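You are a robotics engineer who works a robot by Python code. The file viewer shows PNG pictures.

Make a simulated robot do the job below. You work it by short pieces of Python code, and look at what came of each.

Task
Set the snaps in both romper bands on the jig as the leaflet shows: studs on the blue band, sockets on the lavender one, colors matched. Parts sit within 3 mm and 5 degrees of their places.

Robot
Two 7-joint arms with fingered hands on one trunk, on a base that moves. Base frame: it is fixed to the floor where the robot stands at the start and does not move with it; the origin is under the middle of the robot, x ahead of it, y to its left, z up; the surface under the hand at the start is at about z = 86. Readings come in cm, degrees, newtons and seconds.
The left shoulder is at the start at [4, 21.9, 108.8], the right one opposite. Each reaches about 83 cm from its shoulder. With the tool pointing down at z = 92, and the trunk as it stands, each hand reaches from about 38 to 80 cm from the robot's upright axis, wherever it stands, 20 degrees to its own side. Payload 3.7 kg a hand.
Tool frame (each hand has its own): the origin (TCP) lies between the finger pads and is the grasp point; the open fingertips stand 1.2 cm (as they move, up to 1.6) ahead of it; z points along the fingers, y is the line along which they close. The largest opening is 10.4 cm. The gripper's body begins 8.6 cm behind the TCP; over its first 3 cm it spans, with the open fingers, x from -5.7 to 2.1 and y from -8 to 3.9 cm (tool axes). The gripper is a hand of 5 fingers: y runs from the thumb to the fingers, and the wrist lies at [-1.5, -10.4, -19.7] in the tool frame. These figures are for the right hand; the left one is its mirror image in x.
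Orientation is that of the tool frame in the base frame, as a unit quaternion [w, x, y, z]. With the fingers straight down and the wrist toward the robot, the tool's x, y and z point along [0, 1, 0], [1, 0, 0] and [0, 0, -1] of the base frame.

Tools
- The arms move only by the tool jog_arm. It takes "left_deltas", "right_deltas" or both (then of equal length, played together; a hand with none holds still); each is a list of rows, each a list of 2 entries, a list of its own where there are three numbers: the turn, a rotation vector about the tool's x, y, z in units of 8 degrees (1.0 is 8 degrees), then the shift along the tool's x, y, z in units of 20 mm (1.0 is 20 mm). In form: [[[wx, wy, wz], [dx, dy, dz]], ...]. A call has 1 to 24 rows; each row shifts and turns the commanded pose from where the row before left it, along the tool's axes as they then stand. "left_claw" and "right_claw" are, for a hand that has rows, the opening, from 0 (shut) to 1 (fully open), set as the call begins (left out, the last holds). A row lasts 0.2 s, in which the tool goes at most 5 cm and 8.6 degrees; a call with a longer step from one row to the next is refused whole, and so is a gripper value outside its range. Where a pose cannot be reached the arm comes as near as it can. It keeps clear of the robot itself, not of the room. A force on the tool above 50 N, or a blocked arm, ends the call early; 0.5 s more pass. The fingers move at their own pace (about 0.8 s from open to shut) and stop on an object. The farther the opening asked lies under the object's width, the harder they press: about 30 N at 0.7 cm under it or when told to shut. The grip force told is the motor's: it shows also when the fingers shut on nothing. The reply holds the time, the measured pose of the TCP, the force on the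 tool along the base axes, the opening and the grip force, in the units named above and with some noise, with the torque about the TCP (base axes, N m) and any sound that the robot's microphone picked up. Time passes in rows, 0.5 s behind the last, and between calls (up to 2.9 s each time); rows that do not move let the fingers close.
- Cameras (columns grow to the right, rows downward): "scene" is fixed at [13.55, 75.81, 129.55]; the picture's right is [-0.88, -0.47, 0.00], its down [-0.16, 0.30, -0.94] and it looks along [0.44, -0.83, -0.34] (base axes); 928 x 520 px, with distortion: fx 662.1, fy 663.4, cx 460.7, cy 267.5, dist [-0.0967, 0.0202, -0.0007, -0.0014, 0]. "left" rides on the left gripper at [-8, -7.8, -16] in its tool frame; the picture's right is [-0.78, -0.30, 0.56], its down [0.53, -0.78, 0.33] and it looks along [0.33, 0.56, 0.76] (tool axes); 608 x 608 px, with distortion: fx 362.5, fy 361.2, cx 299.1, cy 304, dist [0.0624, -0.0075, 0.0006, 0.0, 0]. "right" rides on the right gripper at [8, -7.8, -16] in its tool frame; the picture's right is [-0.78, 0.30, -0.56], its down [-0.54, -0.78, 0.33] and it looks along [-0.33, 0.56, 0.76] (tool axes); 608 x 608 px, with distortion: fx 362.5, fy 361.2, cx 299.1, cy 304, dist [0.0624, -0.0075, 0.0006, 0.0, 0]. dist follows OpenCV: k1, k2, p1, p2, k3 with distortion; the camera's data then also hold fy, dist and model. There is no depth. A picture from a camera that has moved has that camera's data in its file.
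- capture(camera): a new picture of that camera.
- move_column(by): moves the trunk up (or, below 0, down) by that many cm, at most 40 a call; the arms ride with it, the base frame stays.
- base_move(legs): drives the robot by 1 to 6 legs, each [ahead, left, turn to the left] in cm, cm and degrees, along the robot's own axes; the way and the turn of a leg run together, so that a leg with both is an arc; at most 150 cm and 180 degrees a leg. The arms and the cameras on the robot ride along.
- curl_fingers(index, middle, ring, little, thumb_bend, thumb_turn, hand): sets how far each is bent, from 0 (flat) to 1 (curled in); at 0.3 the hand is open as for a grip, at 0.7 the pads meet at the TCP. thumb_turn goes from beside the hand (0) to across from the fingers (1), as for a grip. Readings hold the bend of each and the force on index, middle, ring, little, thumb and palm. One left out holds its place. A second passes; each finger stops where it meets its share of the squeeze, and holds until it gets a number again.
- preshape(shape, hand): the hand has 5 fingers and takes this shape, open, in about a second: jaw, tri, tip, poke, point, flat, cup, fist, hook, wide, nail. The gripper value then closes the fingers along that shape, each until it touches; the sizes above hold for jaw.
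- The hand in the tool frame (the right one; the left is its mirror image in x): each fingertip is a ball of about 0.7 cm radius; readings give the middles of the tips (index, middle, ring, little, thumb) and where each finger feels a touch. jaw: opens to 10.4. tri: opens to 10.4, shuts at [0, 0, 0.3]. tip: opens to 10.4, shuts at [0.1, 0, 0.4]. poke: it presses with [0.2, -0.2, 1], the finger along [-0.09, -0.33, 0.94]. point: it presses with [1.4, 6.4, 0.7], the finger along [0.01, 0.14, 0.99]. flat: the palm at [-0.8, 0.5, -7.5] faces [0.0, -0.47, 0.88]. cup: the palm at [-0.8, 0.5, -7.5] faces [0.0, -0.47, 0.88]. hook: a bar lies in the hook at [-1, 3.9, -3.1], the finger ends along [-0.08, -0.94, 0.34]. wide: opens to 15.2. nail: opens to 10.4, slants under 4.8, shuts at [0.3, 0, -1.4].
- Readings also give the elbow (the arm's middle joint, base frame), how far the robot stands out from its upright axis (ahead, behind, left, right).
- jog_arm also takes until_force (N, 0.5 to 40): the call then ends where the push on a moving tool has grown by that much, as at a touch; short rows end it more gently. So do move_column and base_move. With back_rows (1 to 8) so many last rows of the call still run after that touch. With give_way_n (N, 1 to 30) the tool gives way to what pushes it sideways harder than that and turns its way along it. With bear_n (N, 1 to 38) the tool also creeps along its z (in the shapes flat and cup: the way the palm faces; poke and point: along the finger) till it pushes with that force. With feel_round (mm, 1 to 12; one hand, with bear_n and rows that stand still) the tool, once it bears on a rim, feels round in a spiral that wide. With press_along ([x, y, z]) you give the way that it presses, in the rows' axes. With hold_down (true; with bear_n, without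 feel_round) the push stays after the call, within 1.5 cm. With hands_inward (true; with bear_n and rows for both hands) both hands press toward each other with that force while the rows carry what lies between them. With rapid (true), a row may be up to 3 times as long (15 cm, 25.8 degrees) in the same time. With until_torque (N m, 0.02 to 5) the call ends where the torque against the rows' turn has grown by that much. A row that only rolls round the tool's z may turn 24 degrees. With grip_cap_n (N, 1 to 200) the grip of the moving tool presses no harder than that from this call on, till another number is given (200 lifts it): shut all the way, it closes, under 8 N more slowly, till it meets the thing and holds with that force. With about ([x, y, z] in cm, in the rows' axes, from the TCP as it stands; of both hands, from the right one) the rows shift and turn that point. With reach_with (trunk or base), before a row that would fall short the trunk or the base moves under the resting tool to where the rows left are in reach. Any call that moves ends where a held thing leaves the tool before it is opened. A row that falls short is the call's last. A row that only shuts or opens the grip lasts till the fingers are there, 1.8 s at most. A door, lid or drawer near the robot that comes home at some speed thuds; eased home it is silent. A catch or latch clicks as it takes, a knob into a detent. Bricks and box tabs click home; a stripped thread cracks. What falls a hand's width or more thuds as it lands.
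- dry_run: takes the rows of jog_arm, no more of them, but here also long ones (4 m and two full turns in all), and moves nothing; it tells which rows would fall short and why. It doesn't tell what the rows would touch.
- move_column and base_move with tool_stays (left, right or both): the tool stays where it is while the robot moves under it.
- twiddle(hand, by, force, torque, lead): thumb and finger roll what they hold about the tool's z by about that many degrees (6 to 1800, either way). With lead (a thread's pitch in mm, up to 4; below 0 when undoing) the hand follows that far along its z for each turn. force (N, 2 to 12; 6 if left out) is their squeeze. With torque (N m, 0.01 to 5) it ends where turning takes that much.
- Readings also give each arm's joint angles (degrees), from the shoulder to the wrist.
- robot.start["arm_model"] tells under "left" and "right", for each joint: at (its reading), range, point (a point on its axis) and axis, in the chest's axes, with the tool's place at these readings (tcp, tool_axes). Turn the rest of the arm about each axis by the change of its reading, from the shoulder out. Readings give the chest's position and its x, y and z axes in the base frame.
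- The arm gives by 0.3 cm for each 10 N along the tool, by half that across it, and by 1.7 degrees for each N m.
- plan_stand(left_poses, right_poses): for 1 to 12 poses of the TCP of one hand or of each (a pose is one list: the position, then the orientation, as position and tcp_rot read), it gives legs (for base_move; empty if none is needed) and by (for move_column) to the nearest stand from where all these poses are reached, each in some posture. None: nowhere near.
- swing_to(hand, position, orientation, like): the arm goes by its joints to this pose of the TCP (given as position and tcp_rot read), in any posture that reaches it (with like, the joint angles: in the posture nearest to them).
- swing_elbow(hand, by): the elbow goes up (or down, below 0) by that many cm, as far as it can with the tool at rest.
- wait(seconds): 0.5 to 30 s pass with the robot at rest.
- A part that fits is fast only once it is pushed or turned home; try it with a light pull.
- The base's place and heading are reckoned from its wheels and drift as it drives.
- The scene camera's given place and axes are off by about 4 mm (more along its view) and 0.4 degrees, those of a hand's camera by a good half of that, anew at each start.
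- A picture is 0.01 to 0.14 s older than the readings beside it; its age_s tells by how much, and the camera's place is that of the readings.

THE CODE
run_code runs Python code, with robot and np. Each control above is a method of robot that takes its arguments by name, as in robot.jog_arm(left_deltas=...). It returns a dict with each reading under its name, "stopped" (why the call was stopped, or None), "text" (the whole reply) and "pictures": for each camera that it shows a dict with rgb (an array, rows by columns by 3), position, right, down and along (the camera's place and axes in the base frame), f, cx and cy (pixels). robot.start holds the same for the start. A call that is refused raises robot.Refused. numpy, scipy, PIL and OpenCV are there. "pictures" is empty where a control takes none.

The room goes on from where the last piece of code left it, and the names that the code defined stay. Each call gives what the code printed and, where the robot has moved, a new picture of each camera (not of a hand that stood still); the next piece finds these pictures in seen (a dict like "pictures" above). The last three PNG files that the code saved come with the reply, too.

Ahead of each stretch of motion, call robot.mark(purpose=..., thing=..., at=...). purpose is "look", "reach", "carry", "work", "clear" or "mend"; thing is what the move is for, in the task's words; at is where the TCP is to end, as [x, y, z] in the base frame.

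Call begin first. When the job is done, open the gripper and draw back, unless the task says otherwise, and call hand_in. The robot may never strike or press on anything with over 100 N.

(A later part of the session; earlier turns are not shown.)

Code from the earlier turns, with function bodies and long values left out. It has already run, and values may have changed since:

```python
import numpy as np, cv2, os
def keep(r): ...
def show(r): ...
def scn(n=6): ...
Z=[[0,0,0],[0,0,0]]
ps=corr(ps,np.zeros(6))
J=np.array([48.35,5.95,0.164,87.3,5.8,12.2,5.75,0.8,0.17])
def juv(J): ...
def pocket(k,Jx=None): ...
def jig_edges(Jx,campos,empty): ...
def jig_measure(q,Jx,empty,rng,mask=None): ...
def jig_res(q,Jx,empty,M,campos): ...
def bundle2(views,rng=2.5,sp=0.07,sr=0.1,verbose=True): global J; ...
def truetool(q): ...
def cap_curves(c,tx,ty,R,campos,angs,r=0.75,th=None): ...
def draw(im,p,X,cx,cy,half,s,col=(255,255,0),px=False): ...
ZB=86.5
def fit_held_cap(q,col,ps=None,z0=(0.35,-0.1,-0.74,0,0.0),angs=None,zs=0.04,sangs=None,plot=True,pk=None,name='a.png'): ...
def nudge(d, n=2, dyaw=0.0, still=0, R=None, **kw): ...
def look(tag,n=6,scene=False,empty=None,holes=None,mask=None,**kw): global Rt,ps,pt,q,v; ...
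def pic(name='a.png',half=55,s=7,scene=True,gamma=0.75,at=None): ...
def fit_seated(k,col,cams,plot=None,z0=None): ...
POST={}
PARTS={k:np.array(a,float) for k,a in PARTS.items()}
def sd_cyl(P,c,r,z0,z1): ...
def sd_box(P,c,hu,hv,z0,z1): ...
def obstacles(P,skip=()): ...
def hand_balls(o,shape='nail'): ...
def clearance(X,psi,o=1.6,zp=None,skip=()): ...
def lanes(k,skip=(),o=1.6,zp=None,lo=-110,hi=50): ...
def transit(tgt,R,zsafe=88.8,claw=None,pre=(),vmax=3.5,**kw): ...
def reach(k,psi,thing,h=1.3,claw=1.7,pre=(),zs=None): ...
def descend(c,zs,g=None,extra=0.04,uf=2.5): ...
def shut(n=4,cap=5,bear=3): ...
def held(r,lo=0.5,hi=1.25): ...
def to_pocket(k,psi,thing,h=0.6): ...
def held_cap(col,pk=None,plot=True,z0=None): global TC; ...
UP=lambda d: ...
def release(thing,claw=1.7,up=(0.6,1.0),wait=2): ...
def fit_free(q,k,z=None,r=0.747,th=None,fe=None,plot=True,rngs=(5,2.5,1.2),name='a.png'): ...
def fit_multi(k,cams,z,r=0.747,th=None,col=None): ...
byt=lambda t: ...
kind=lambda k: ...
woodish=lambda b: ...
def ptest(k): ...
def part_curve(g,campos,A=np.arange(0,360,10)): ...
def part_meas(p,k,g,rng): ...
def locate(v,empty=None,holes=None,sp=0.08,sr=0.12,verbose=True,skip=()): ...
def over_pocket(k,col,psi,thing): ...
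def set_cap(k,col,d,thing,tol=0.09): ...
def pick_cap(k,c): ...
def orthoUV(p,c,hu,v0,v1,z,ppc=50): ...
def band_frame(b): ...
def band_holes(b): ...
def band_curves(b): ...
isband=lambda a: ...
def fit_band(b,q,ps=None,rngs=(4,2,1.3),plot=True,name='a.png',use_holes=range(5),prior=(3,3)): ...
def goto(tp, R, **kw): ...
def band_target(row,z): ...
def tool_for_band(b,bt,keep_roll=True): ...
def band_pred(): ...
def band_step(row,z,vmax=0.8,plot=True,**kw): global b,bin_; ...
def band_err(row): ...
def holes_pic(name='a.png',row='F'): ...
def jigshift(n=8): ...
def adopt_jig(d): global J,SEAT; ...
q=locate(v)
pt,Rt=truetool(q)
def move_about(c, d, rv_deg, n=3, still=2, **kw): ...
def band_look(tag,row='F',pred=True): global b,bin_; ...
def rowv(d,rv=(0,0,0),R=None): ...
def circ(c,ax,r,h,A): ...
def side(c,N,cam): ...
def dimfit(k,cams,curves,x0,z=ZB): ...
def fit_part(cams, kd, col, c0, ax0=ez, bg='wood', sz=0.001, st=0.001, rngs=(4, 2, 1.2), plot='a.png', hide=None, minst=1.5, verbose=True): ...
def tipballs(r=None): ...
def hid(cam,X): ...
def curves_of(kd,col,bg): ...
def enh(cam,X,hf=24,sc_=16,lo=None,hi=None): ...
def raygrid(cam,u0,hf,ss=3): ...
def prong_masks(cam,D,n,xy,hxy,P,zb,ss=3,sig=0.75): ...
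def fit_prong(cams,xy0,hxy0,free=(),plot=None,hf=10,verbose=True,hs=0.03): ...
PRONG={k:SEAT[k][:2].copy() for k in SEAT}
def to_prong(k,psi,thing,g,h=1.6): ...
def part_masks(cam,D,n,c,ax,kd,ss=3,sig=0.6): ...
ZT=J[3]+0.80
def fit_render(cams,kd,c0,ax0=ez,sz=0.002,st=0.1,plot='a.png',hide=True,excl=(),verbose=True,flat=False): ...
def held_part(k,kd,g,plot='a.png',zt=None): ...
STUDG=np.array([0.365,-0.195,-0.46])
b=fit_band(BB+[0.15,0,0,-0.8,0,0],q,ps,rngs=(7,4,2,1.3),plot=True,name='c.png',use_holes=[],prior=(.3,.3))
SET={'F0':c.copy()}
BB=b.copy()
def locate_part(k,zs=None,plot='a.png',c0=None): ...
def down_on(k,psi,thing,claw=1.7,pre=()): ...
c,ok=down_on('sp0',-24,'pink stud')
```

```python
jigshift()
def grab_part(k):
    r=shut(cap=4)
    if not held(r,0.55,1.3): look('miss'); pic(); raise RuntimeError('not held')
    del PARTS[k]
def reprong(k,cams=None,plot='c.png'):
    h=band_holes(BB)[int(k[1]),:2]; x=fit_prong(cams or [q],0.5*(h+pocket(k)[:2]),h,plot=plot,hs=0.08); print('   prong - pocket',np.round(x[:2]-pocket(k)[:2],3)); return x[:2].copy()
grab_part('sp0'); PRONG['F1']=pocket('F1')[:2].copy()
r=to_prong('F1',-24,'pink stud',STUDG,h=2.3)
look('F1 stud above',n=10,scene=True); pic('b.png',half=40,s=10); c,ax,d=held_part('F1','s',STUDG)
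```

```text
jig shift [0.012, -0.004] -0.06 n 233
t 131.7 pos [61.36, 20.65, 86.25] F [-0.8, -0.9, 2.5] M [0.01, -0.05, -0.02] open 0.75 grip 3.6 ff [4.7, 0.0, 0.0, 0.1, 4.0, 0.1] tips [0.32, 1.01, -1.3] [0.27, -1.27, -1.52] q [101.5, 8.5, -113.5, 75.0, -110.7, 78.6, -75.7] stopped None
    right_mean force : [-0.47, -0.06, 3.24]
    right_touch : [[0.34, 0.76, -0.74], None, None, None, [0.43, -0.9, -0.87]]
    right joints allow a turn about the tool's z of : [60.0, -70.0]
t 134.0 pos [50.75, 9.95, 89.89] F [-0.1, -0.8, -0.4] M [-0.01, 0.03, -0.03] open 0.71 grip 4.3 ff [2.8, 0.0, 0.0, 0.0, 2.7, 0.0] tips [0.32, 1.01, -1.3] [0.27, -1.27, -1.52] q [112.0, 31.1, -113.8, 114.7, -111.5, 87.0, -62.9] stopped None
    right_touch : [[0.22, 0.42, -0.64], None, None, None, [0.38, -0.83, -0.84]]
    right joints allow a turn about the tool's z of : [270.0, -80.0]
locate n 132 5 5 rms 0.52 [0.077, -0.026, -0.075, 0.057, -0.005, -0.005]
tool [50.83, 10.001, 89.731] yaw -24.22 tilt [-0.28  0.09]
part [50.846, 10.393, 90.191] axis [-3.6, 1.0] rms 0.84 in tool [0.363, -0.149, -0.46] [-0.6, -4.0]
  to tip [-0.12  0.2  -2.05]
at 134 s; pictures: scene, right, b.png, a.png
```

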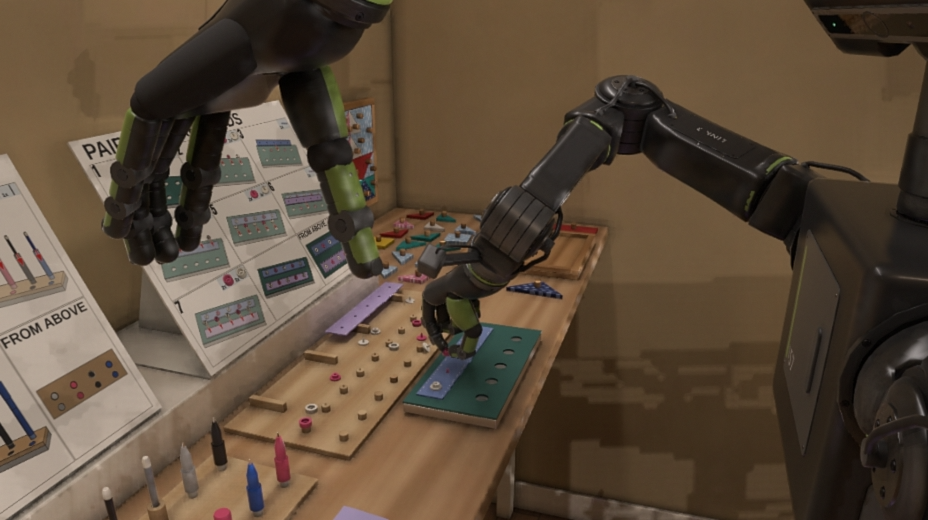

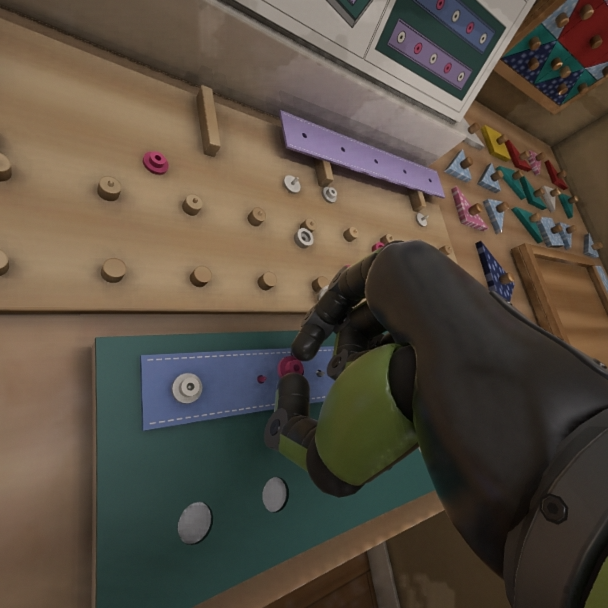

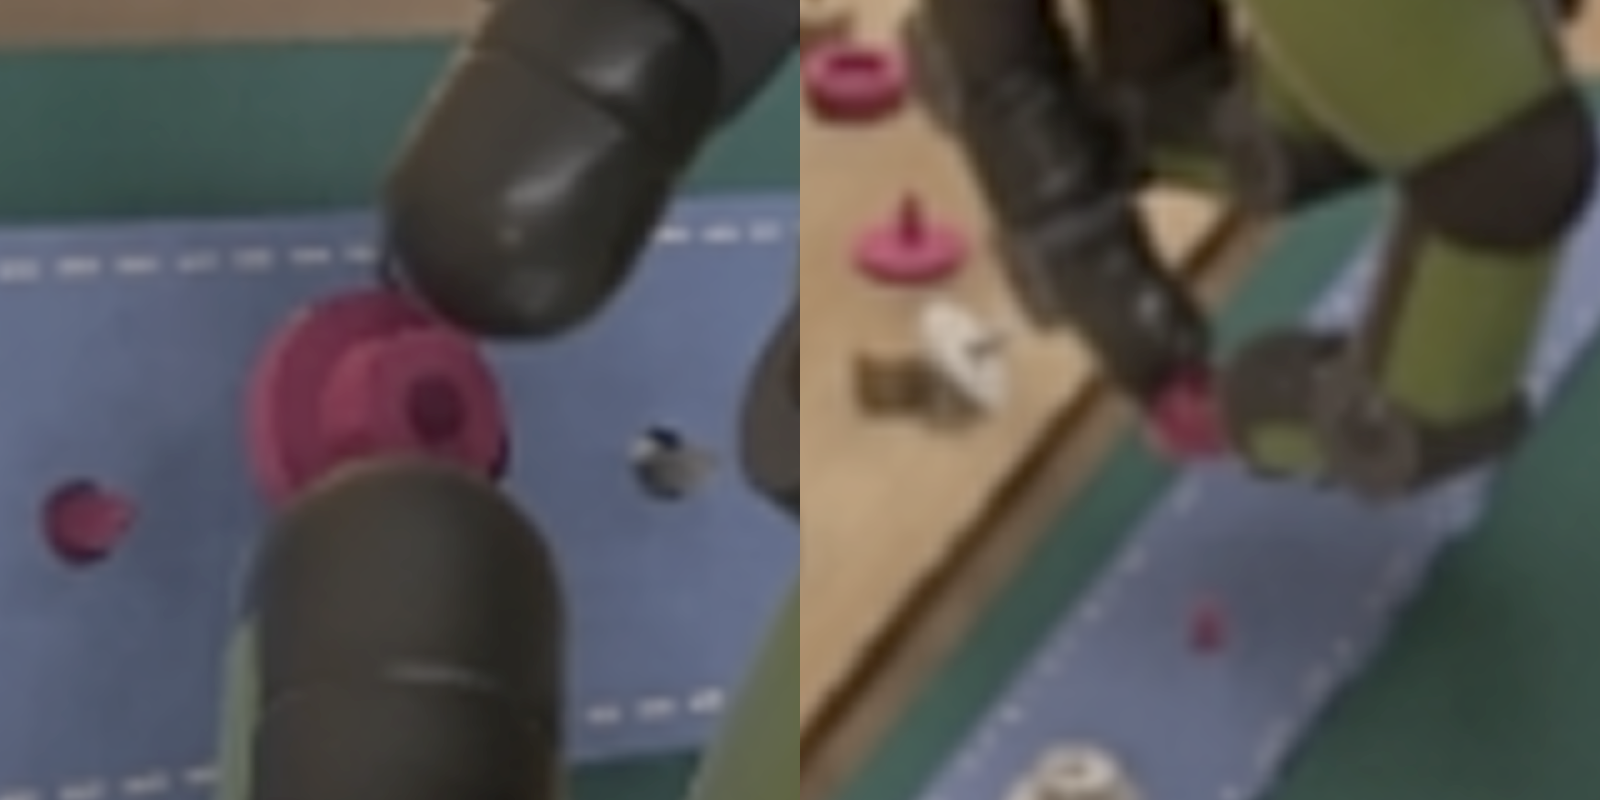

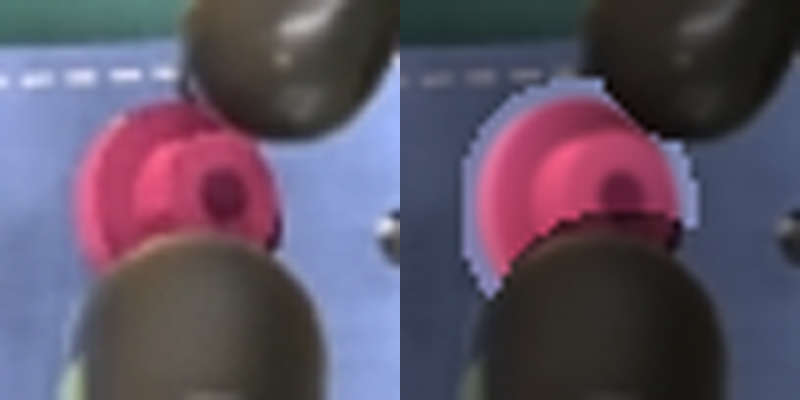

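```python
PRONG['F1']=reprong('F1'); PRONG['F2']=reprong('F2',plot=None)
def line_up(k,kd,g,c,tol=0.065):
    r=nudge(np.r_[PRONG[k]-c[:2],ZT+0.25-c[2]],n=3,until_force=3)
    for it in range(4):
        look(k+' low',n=10); c,ax,d=held_part(k,kd,g)
        if np.hypot(*d[:2])<tol: return c,d
        if it==3 or np.hypot(*d[:2])>0.4: raise RuntimeError('not lined up')
        r=nudge(np.r_[d[:2]*0.9,min(0,d[2]+0.12)],n=1,until_force=3)
c,d=line_up('F1','s',STUDG,c)
```

```text
prong [50.763, 10.681] hole [50.787, 10.664] rel [-0.025, 0.017] {} rms 0.54
   prong - pocket [0.03 0.09]
prong [51.308, 6.617] hole [51.389, 6.558] rel [-0.081, 0.059] {} rms 2.66
   prong - pocket [-0.1   0.17]
t 135.2 pos [50.66, 10.22, 88.1] F [-0.3, 0.6, 0.1] M [0.05, 0.03, 0.04] open 0.71 grip 4.0 ff [3.0, 0.1, 0.0, 0.0, 2.9, 0.1] tips [0.32, 1.01, -1.3] [0.27, -1.27, -1.52] q [110.0, 30.1, -114.8, 114.5, -113.4, 86.3, -61.2] stopped None
    right_touch : [[0.24, 0.51, -0.66], None, None, None, [0.41, -0.76, -0.87]]
    right joints allow a turn about the tool's z of : [270.0, -80.0]
locate n 126 5 6 rms 0.62 [0.132, 0.053, -0.146, -0.001, 0.016, 0.027]
tool [50.724, 10.369, 88.047] yaw -24.18 tilt [-0.35  0.07]
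part [50.717, 10.764, 88.508] axis [-0.8, -0.4] rms 0.76 in tool [0.357, -0.171, -0.46] [-0.8, -0.9]
  to tip [ 0.05 -0.08 -0.37]
t 135.8 pos [50.68, 10.21, 87.84] F [1.0, -1.0, -0.6] M [0.01, 0.0, 0.01] open 0.71 grip 3.8 ff [2.8, 0.1, 0.0, 0.1, 2.8, 0.1] tips [0.32, 1.01, -1.3] [0.27, -1.27, -1.52] q [109.7, 30.2, -115.0, 114.4, -113.7, 86.1, -61.1] stopped None
    right_touch : [[0.16, 0.49, -0.7], None, None, None, [0.43, -0.8, -0.87]]
    right joints allow a turn about the tool's z of : [270.0, -80.0]
locate n 124 5 7 rms 0.60 [0.062, 0.005, 0.002, 0.004, -0.019, 0.006]
tool [50.792, 10.28, 87.783] yaw -24.2 tilt [-0.38  0.08]
part [50.782, 10.666, 88.244] axis [-0.2, -0.1] rms 0.79 in tool [0.348, -0.17, -0.46] [-0.3, -0.6]
  to tip [-0.02  0.01 -0.1 ]
at 136 s; pictures: scene, right, c.png, a.png
```

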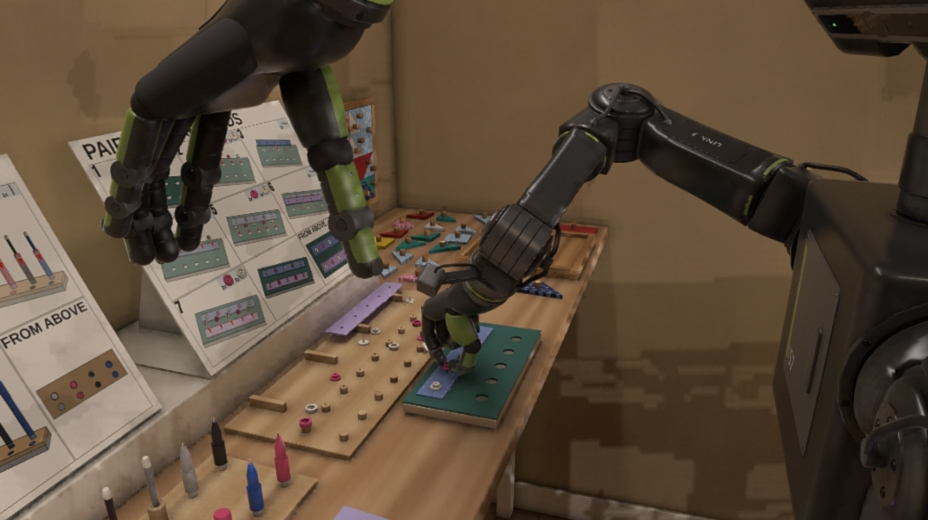

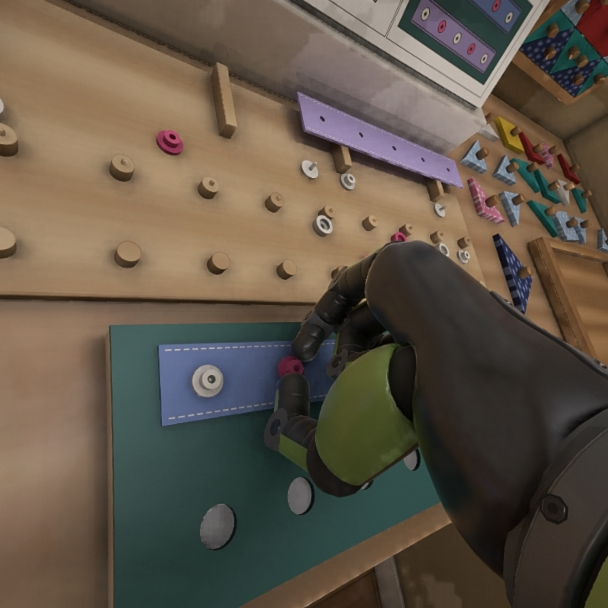

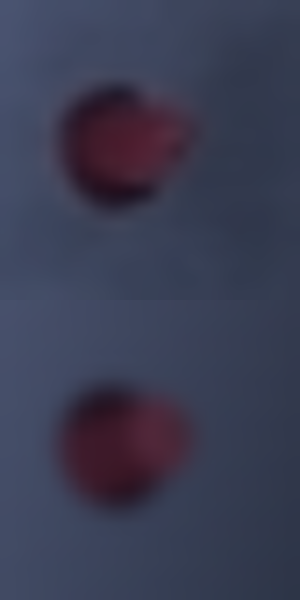

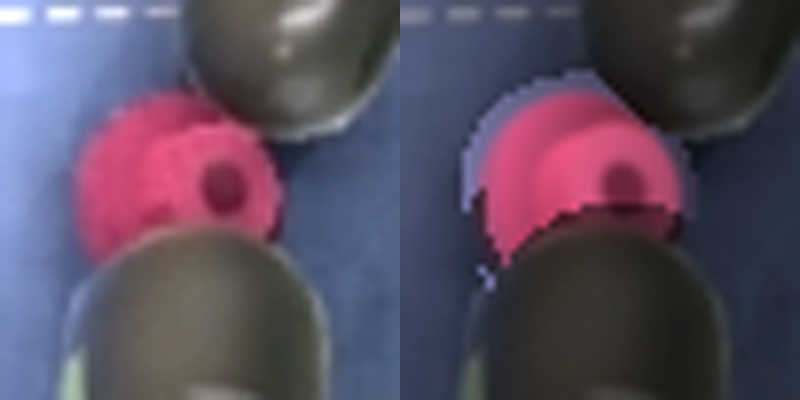

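```python
def push_on(k,kd,d,thing,uf=5,extra=0.08):
    robot.mark(purpose='work',thing=thing,at=[float(a) for a in pt+[0,0,d[2]-0.55]])
    r=nudge(np.r_[d[:2]*0.6,d[2]-0.55-extra],n=3,until_force=uf)
    look(k+' down',n=10,scene=True); c,ax=fit_render([q,ps],kd,np.r_[PRONG[k],J[3]+0.28],sz=0.1,plot='a.png'); print('from pocket',c-pocket(k))
    return r,c
r,c=push_on('F1','s',d,'pink stud'); pic('b.png',half=40,s=10)
```

```text
t 136.7 pos [50.74, 10.15, 87.27] F [0.2, -1.0, 3.7] M [0.02, -0.03, 0.0] open 0.72 grip 4.1 ff [5.9, 0.0, 0.0, 0.1, 3.7, 0.0] tips [0.32, 1.01, -1.3] [0.27, -1.27, -1.52] q [109.0, 30.1, -115.3, 114.2, -114.7, 85.8, -60.6] stopped None
    right_touch : [[0.24, 0.69, -0.72], None, None, None, [0.4, -0.81, -0.8]]
    right joints allow a turn about the tool's z of : [270.0, -80.0]
locate n 121 5 7 rms 0.59 [0.009, -0.008, -0.003, 0.045, 0.111, -0.051]
tool [50.855, 10.266, 87.22] yaw -24.26 tilt [-0.18  0.09]
part [50.847, 10.625, 87.661] axis [-1.1, 0.4] rms 0.90 in tool [0.324, -0.157, -0.441] [-0.1, -1.4]
from pocket [0.12 0.03 0.32]
at 137 s; pictures: scene, right, a.png, b.png
```

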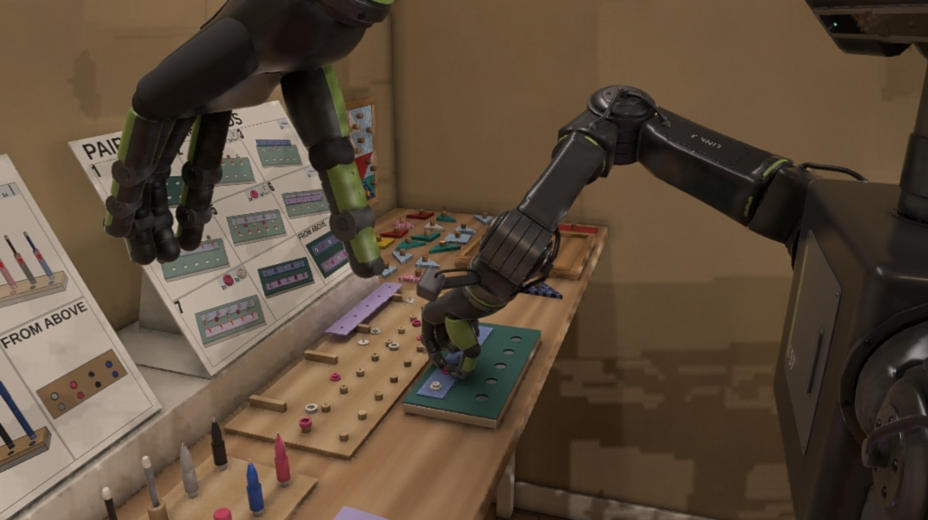

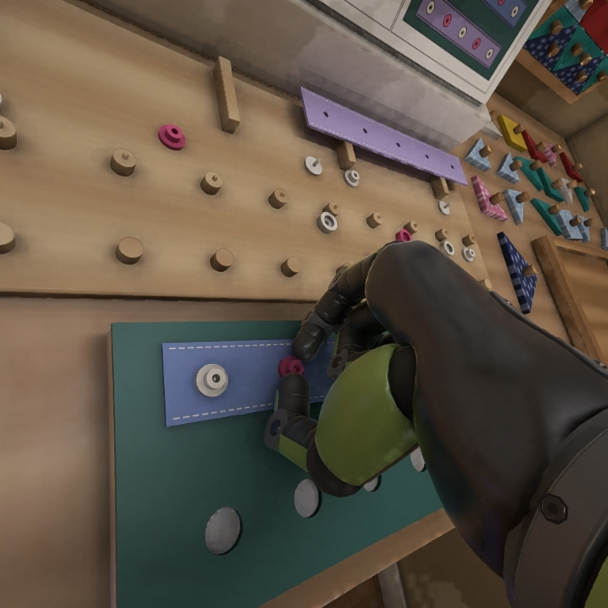

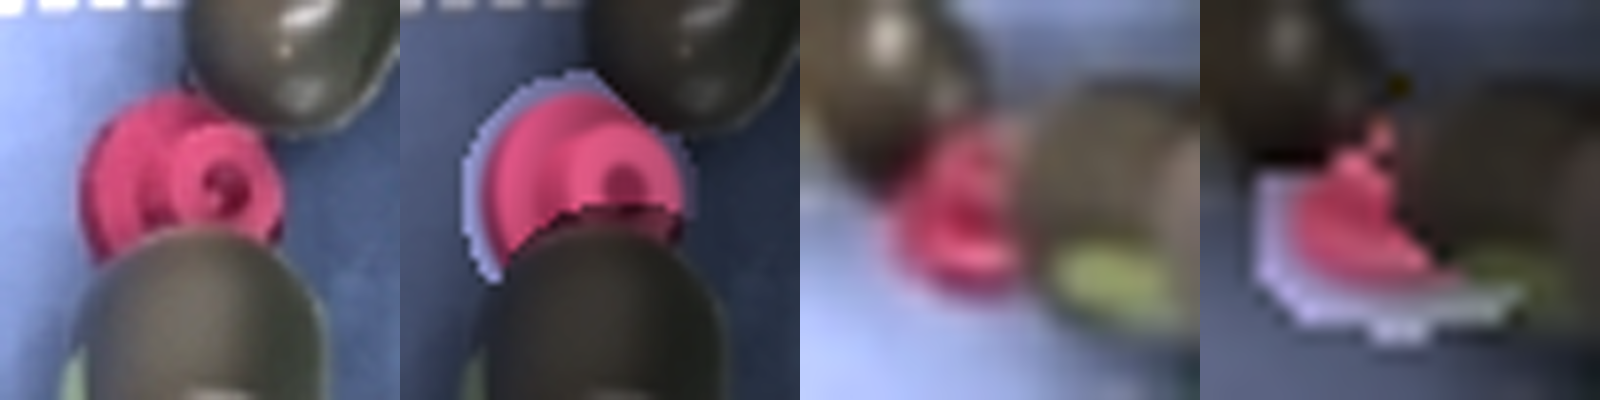

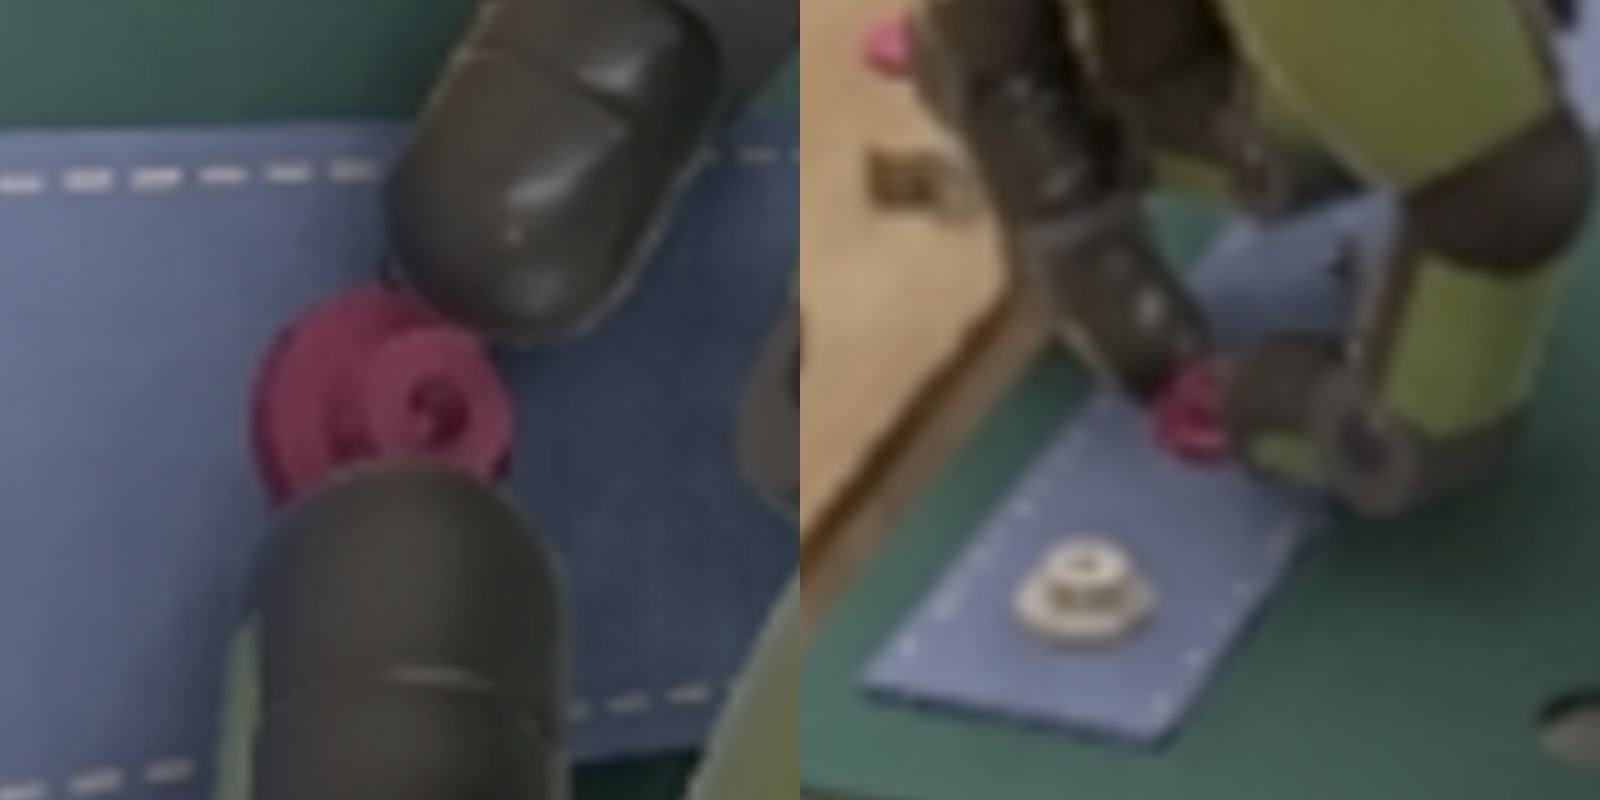

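```python
r=nudge([-0.04,0,-0.25],n=2,until_force=7,still=1)
look('F1 pressed',n=10,scene=True); c,ax=fit_render([q,ps],'s',c,sz=0.1,plot='a.png'); print('from pocket',c-pocket('F1'))
```

```text
t 137.4 pos [50.73, 10.15, 87.24] F [0.4, -1.0, 7.0] M [0.02, -0.06, -0.03] open 0.8 grip 3.8 ff [8.7, 0.1, 0.0, 0.0, 4.9, 0.0] tips [0.27, 1.0, -1.37] [0.27, -1.27, -1.52] q [108.9, 30.1, -115.4, 114.4, -115.0, 85.8, -60.4] stopped None
    right_touch : [[0.42, 0.96, -0.75], None, None, None, [0.41, -0.8, -0.81]]
    right joints allow a turn about the tool's z of : [270.0, -80.0]
locate n 119 5 7 rms 0.55 [0.022, -0.135, -0.055, -0.071, 0.061, 0.007]
tool [50.842, 10.268, 87.19] yaw -24.24 tilt [0.03 0.15]
part [50.846, 10.613, 87.644] axis [0.2, -0.2] rms 0.85 in tool [0.318, -0.138, -0.453] [0.1, 0.3]
from pocket [0.12 0.02 0.3 ]
at 138 s; pictures: scene, a.png
```

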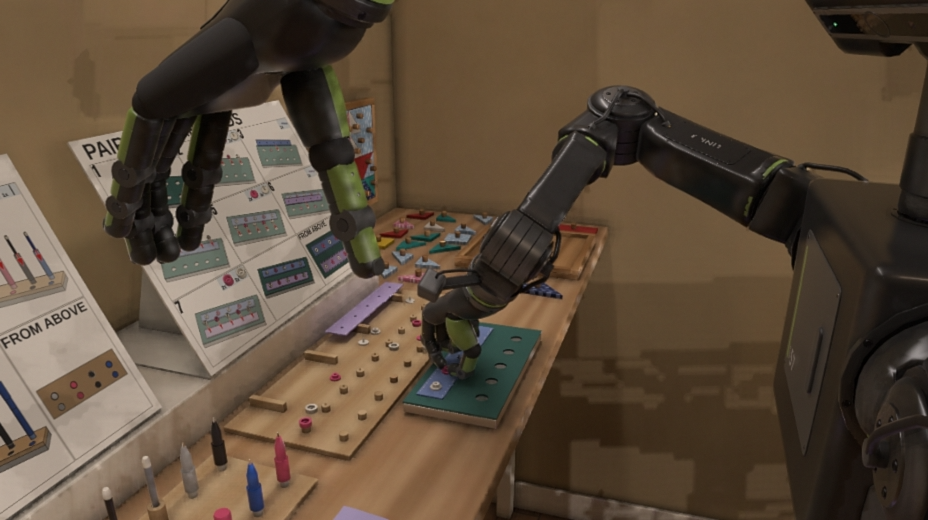

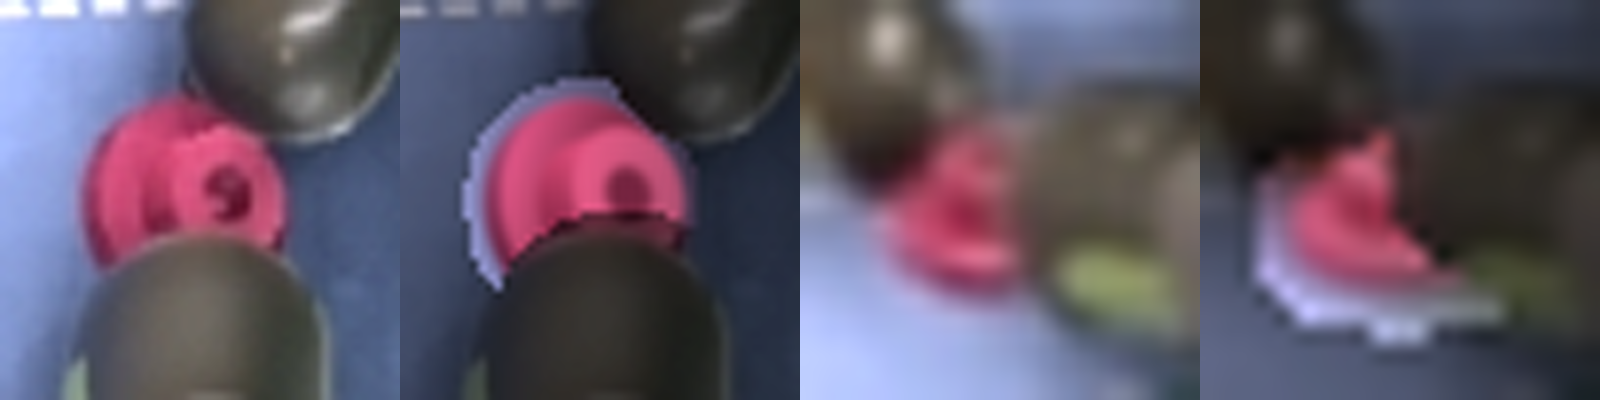

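```python
robot.mark(purpose='clear',thing='pink stud',at=[float(a) for a in pt+[0,0,0.8]])
r=keep(robot.jog_arm(right_deltas=[UP(0.15),Z,UP(0.45),UP(0.45)],right_claw=1.5/10.4)); show(r)
look('F1 open',n=10,scene=True); c,ax=fit_render([q,ps],'s',c,sz=0.1,plot='a.png'); print('from pocket',c-pocket('F1')); pic('b.png',half=40,s=10)
```

```text
t 139.0 pos [50.73, 10.23, 87.85] F [0.4, -0.5, 0.5] M [0.01, 0.02, 0.0] open 1.51 grip 0.0 ff [0.0, 0.0, 0.0, 0.0, 0.0, 0.1] tips [0.34, 1.54, -1.37] [0.31, -1.59, -1.53] q [109.7, 30.2, -114.8, 114.4, -113.7, 86.3, -61.2] stopped None
    right joints allow a turn about the tool's z of : [270.0, -80.0]
locate n 125 5 6 rms 0.61 [0.115, -0.116, 0.002, 0.018, 0.138, -0.015]
tool [50.777, 10.328, 87.853] yaw -24.19 tilt [-0.35  0.03]
part [50.841, 10.625, 87.639] axis [-0.6, 0.6] rms 0.62 in tool [0.297, -0.062, 0.214] [0.2, -1.1]
from pocket [0.11 0.03 0.3 ]
at 139 s; pictures: scene, right, a.png, b.png
```

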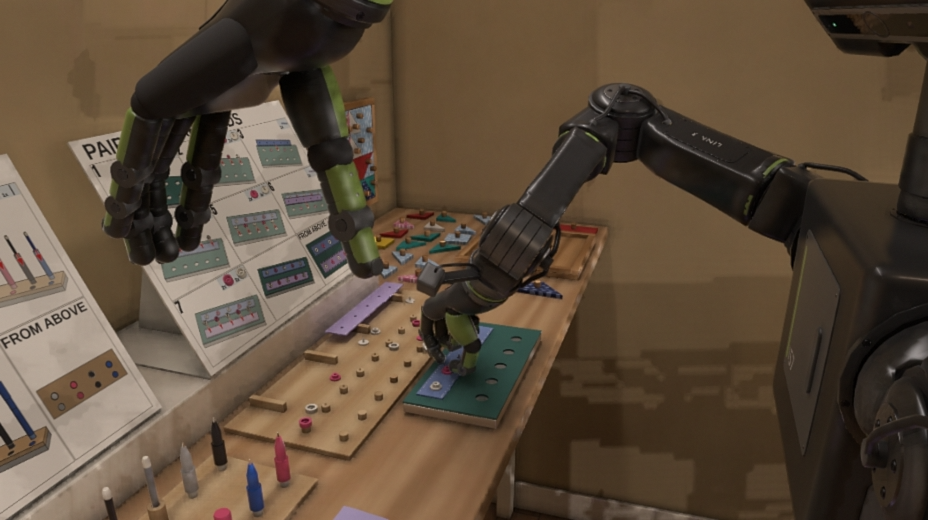

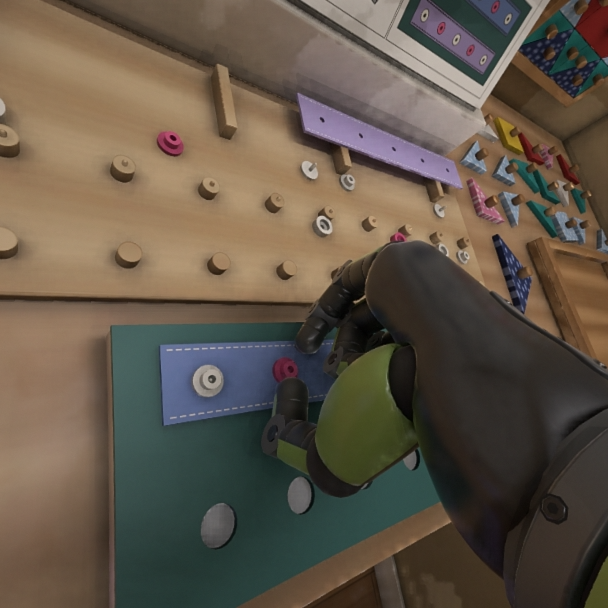

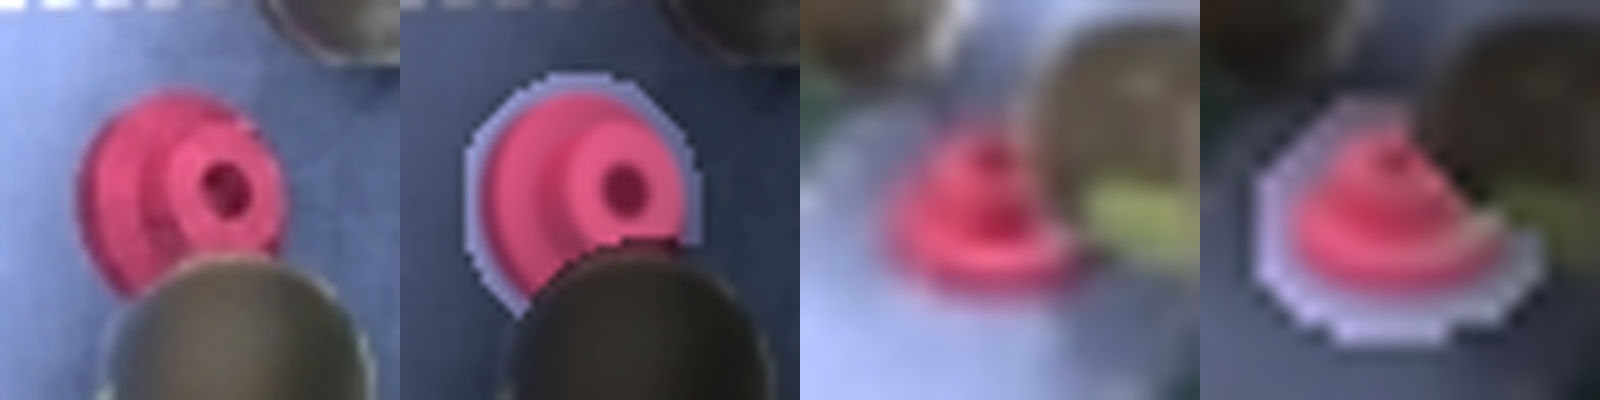

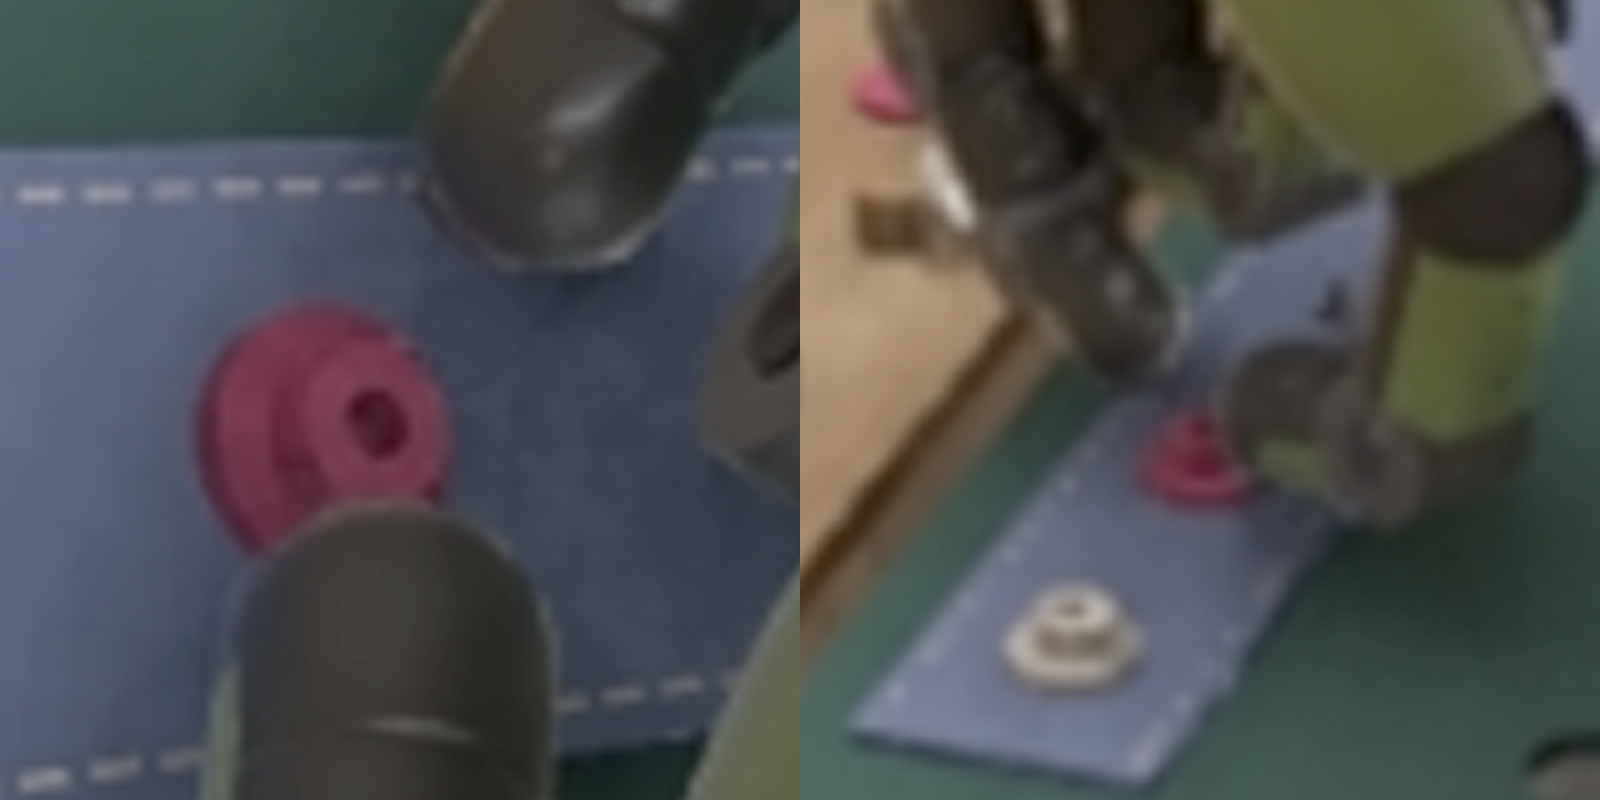

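```python
robot.mark(purpose='work',thing='pink stud',at=[float(a) for a in pt-[0,0,0.1]])
r=keep(robot.jog_arm(right_deltas=[UP(0.15),Z,UP(-0.2),UP(-0.2),UP(-0.2)],right_claw=0,grip_cap_n=8,until_force=10)); show(r)
look('F1 press2',n=10,scene=True); pic('b.png',half=40,s=10)
```

```text
t 140.5 pos [50.71, 10.15, 87.74] F [-0.1, 0.0, 5.5] M [0.05, -0.01, 0.01] open 0.01 grip 8.3 ff [0.0, 0.1, 0.1, 0.0, 0.0, 0.0] tips [0.5, 0.17, -1.48] [0.25, -0.8, -1.59] q [109.4, 30.3, -114.9, 114.5, -114.2, 86.1, -60.9] stopped None
    right joints allow a turn about the tool's z of : [270.0, -80.0]
    heard : snap
locate n 120 5 7 rms 0.64 [0.097, 0.057, -0.105, 0.027, 0.041, -0.027]
tool [50.766, 10.229, 87.647] yaw -24.27 tilt [-0.16  0.15]
at 140 s; pictures: scene, right, b.png
```

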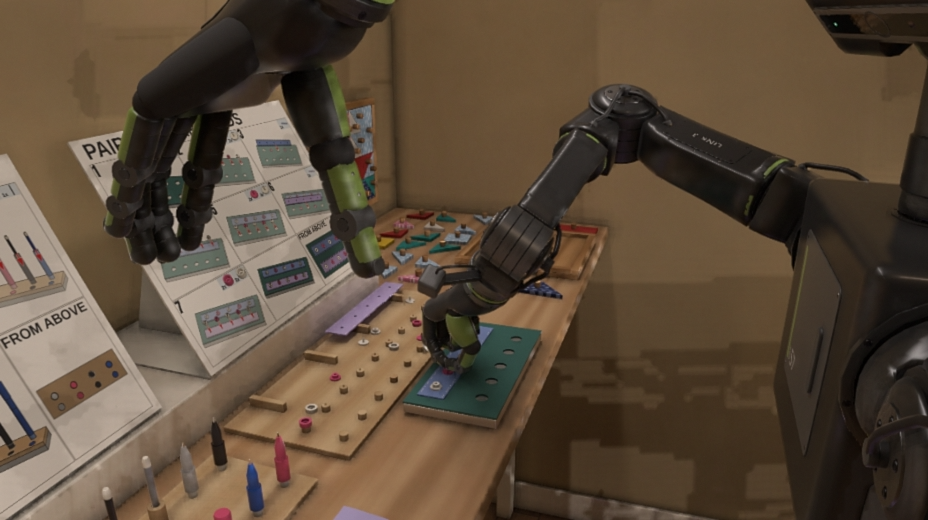

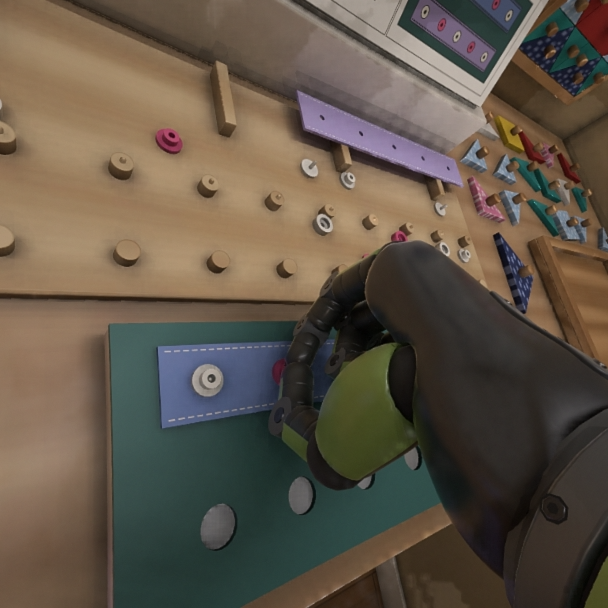

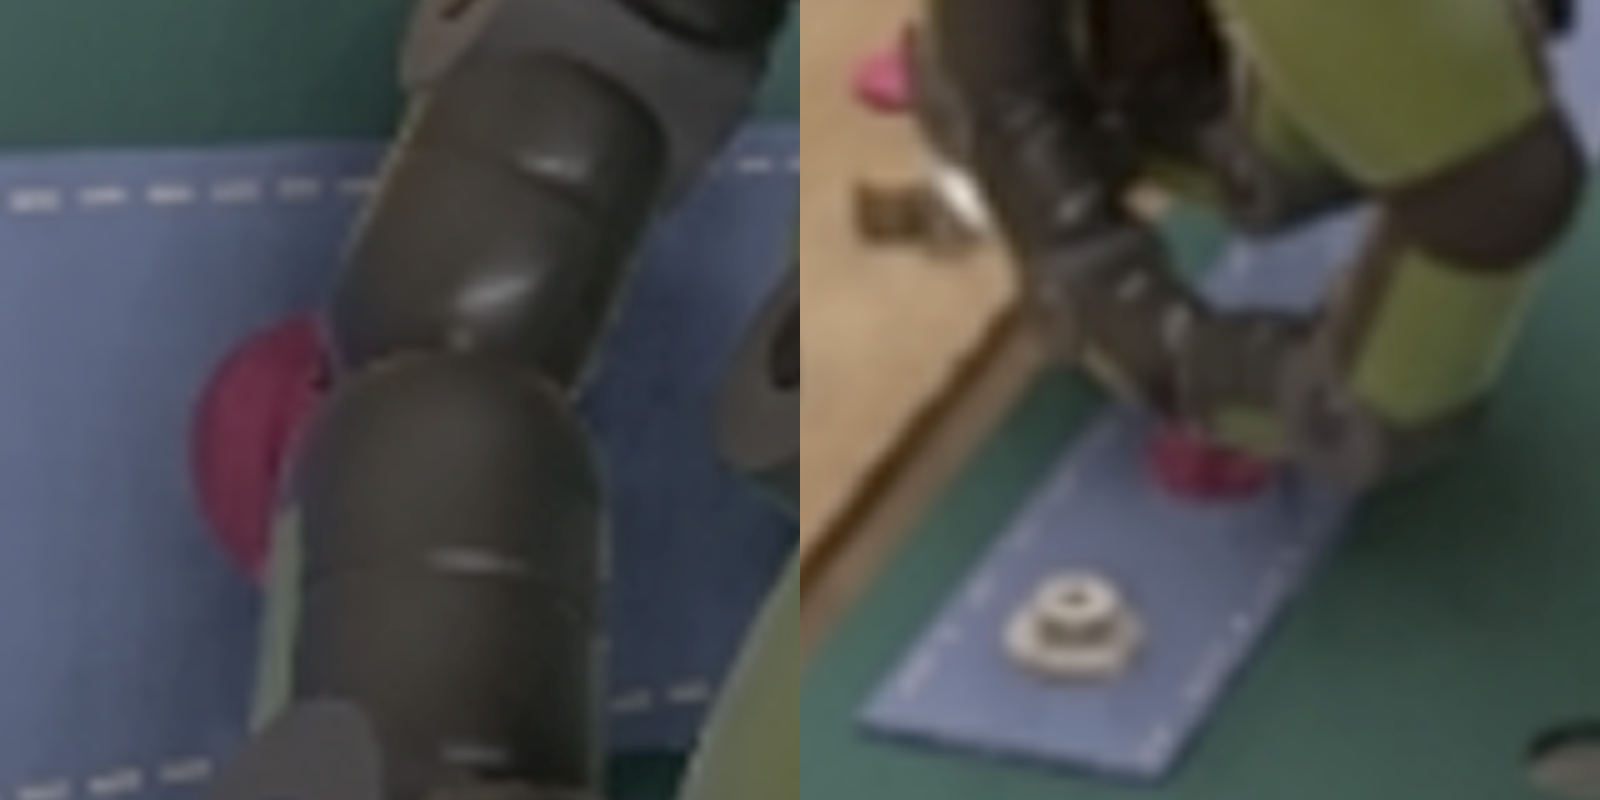

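```python
SET['F1']=c.copy()
c,ok=down_on('sw1',-58,'white stud',pre=[UP(0.7)]); print(ok); pic('b.png')
ps=scn(8); fit_render([ps],'s',SET['F1'],hide=False,sz=0.1,flat=True,plot=None); fit_render([ps],'s',SET['F0'],hide=False,sz=0.1,flat=True,plot=None)
```

```text
t 143.2 pos [66.78, 3.67, 86.86] F [0.9, 0.4, 0.9] M [0.0, -0.02, 0.01] open 1.67 grip 0.0 ff [0.0, 0.0, 0.1, 0.0, 0.0, 0.0] tips [0.33, 1.53, -1.31] [0.13, -1.72, -1.51] q [100.9, 19.7, -115.8, 64.8, -106.0, 87.8, -67.9] stopped None
    right joints allow a turn about the tool's z of : [40.0, -90.0]
locate n 0 5 2 rms 0.54 [0.041, 0.0, -0.163, -0.041, -0.089, -0.067]
tool [66.831, 3.512, 86.802] yaw -57.73 tilt [-0.03 -0.28]
part [66.987, 3.509, 86.5] axis [-0.0, -0.0] rms 1.19 in tool [0.13, 0.085, 0.302] [-0.2, 0.2]
move [-0.06 -0.23 -0.76]
t 144.2 pos [66.61, 3.24, 86.17] F [-0.5, -0.6, 0.1] M [0.01, -0.03, 0.01] open 1.68 grip 0.1 ff [0.5, 0.0, 0.0, 0.0, 0.1, 0.0] tips [0.35, 1.57, -1.33] [0.13, -1.72, -1.51] q [100.3, 20.1, -116.1, 65.2, -106.5, 87.2, -67.5] stopped None
    right_touch : [[0.72, 1.02, -0.71], None, None, None, None]
    right joints allow a turn about the tool's z of : [40.0, -90.0]
locate n 0 5 2 rms 0.55 [0.003, -0.078, -0.097, -0.068, -0.157, -0.084]
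tool [66.788, 3.211, 86.032] yaw -57.73 tilt [-0.01 -0.26]
part [66.999, 3.488, 86.5] axis [0.0, -0.0] rms 1.17 in tool [0.325, -0.12, -0.469] [-0.1, 0.2]
True
part [50.7, 10.703, 87.649] axis [-0.0, 0.0] rms 0.46 in tool [-9.609, -14.917, -1.647] [-0.1, 0.2]
part [50.097, 14.845, 87.644] axis [-0.0, 0.0] rms 0.38 in tool [-7.908, -18.742, -1.66] [-0.1, 0.2]
at 144 s; pictures: scene, right, a.png, b.png
```

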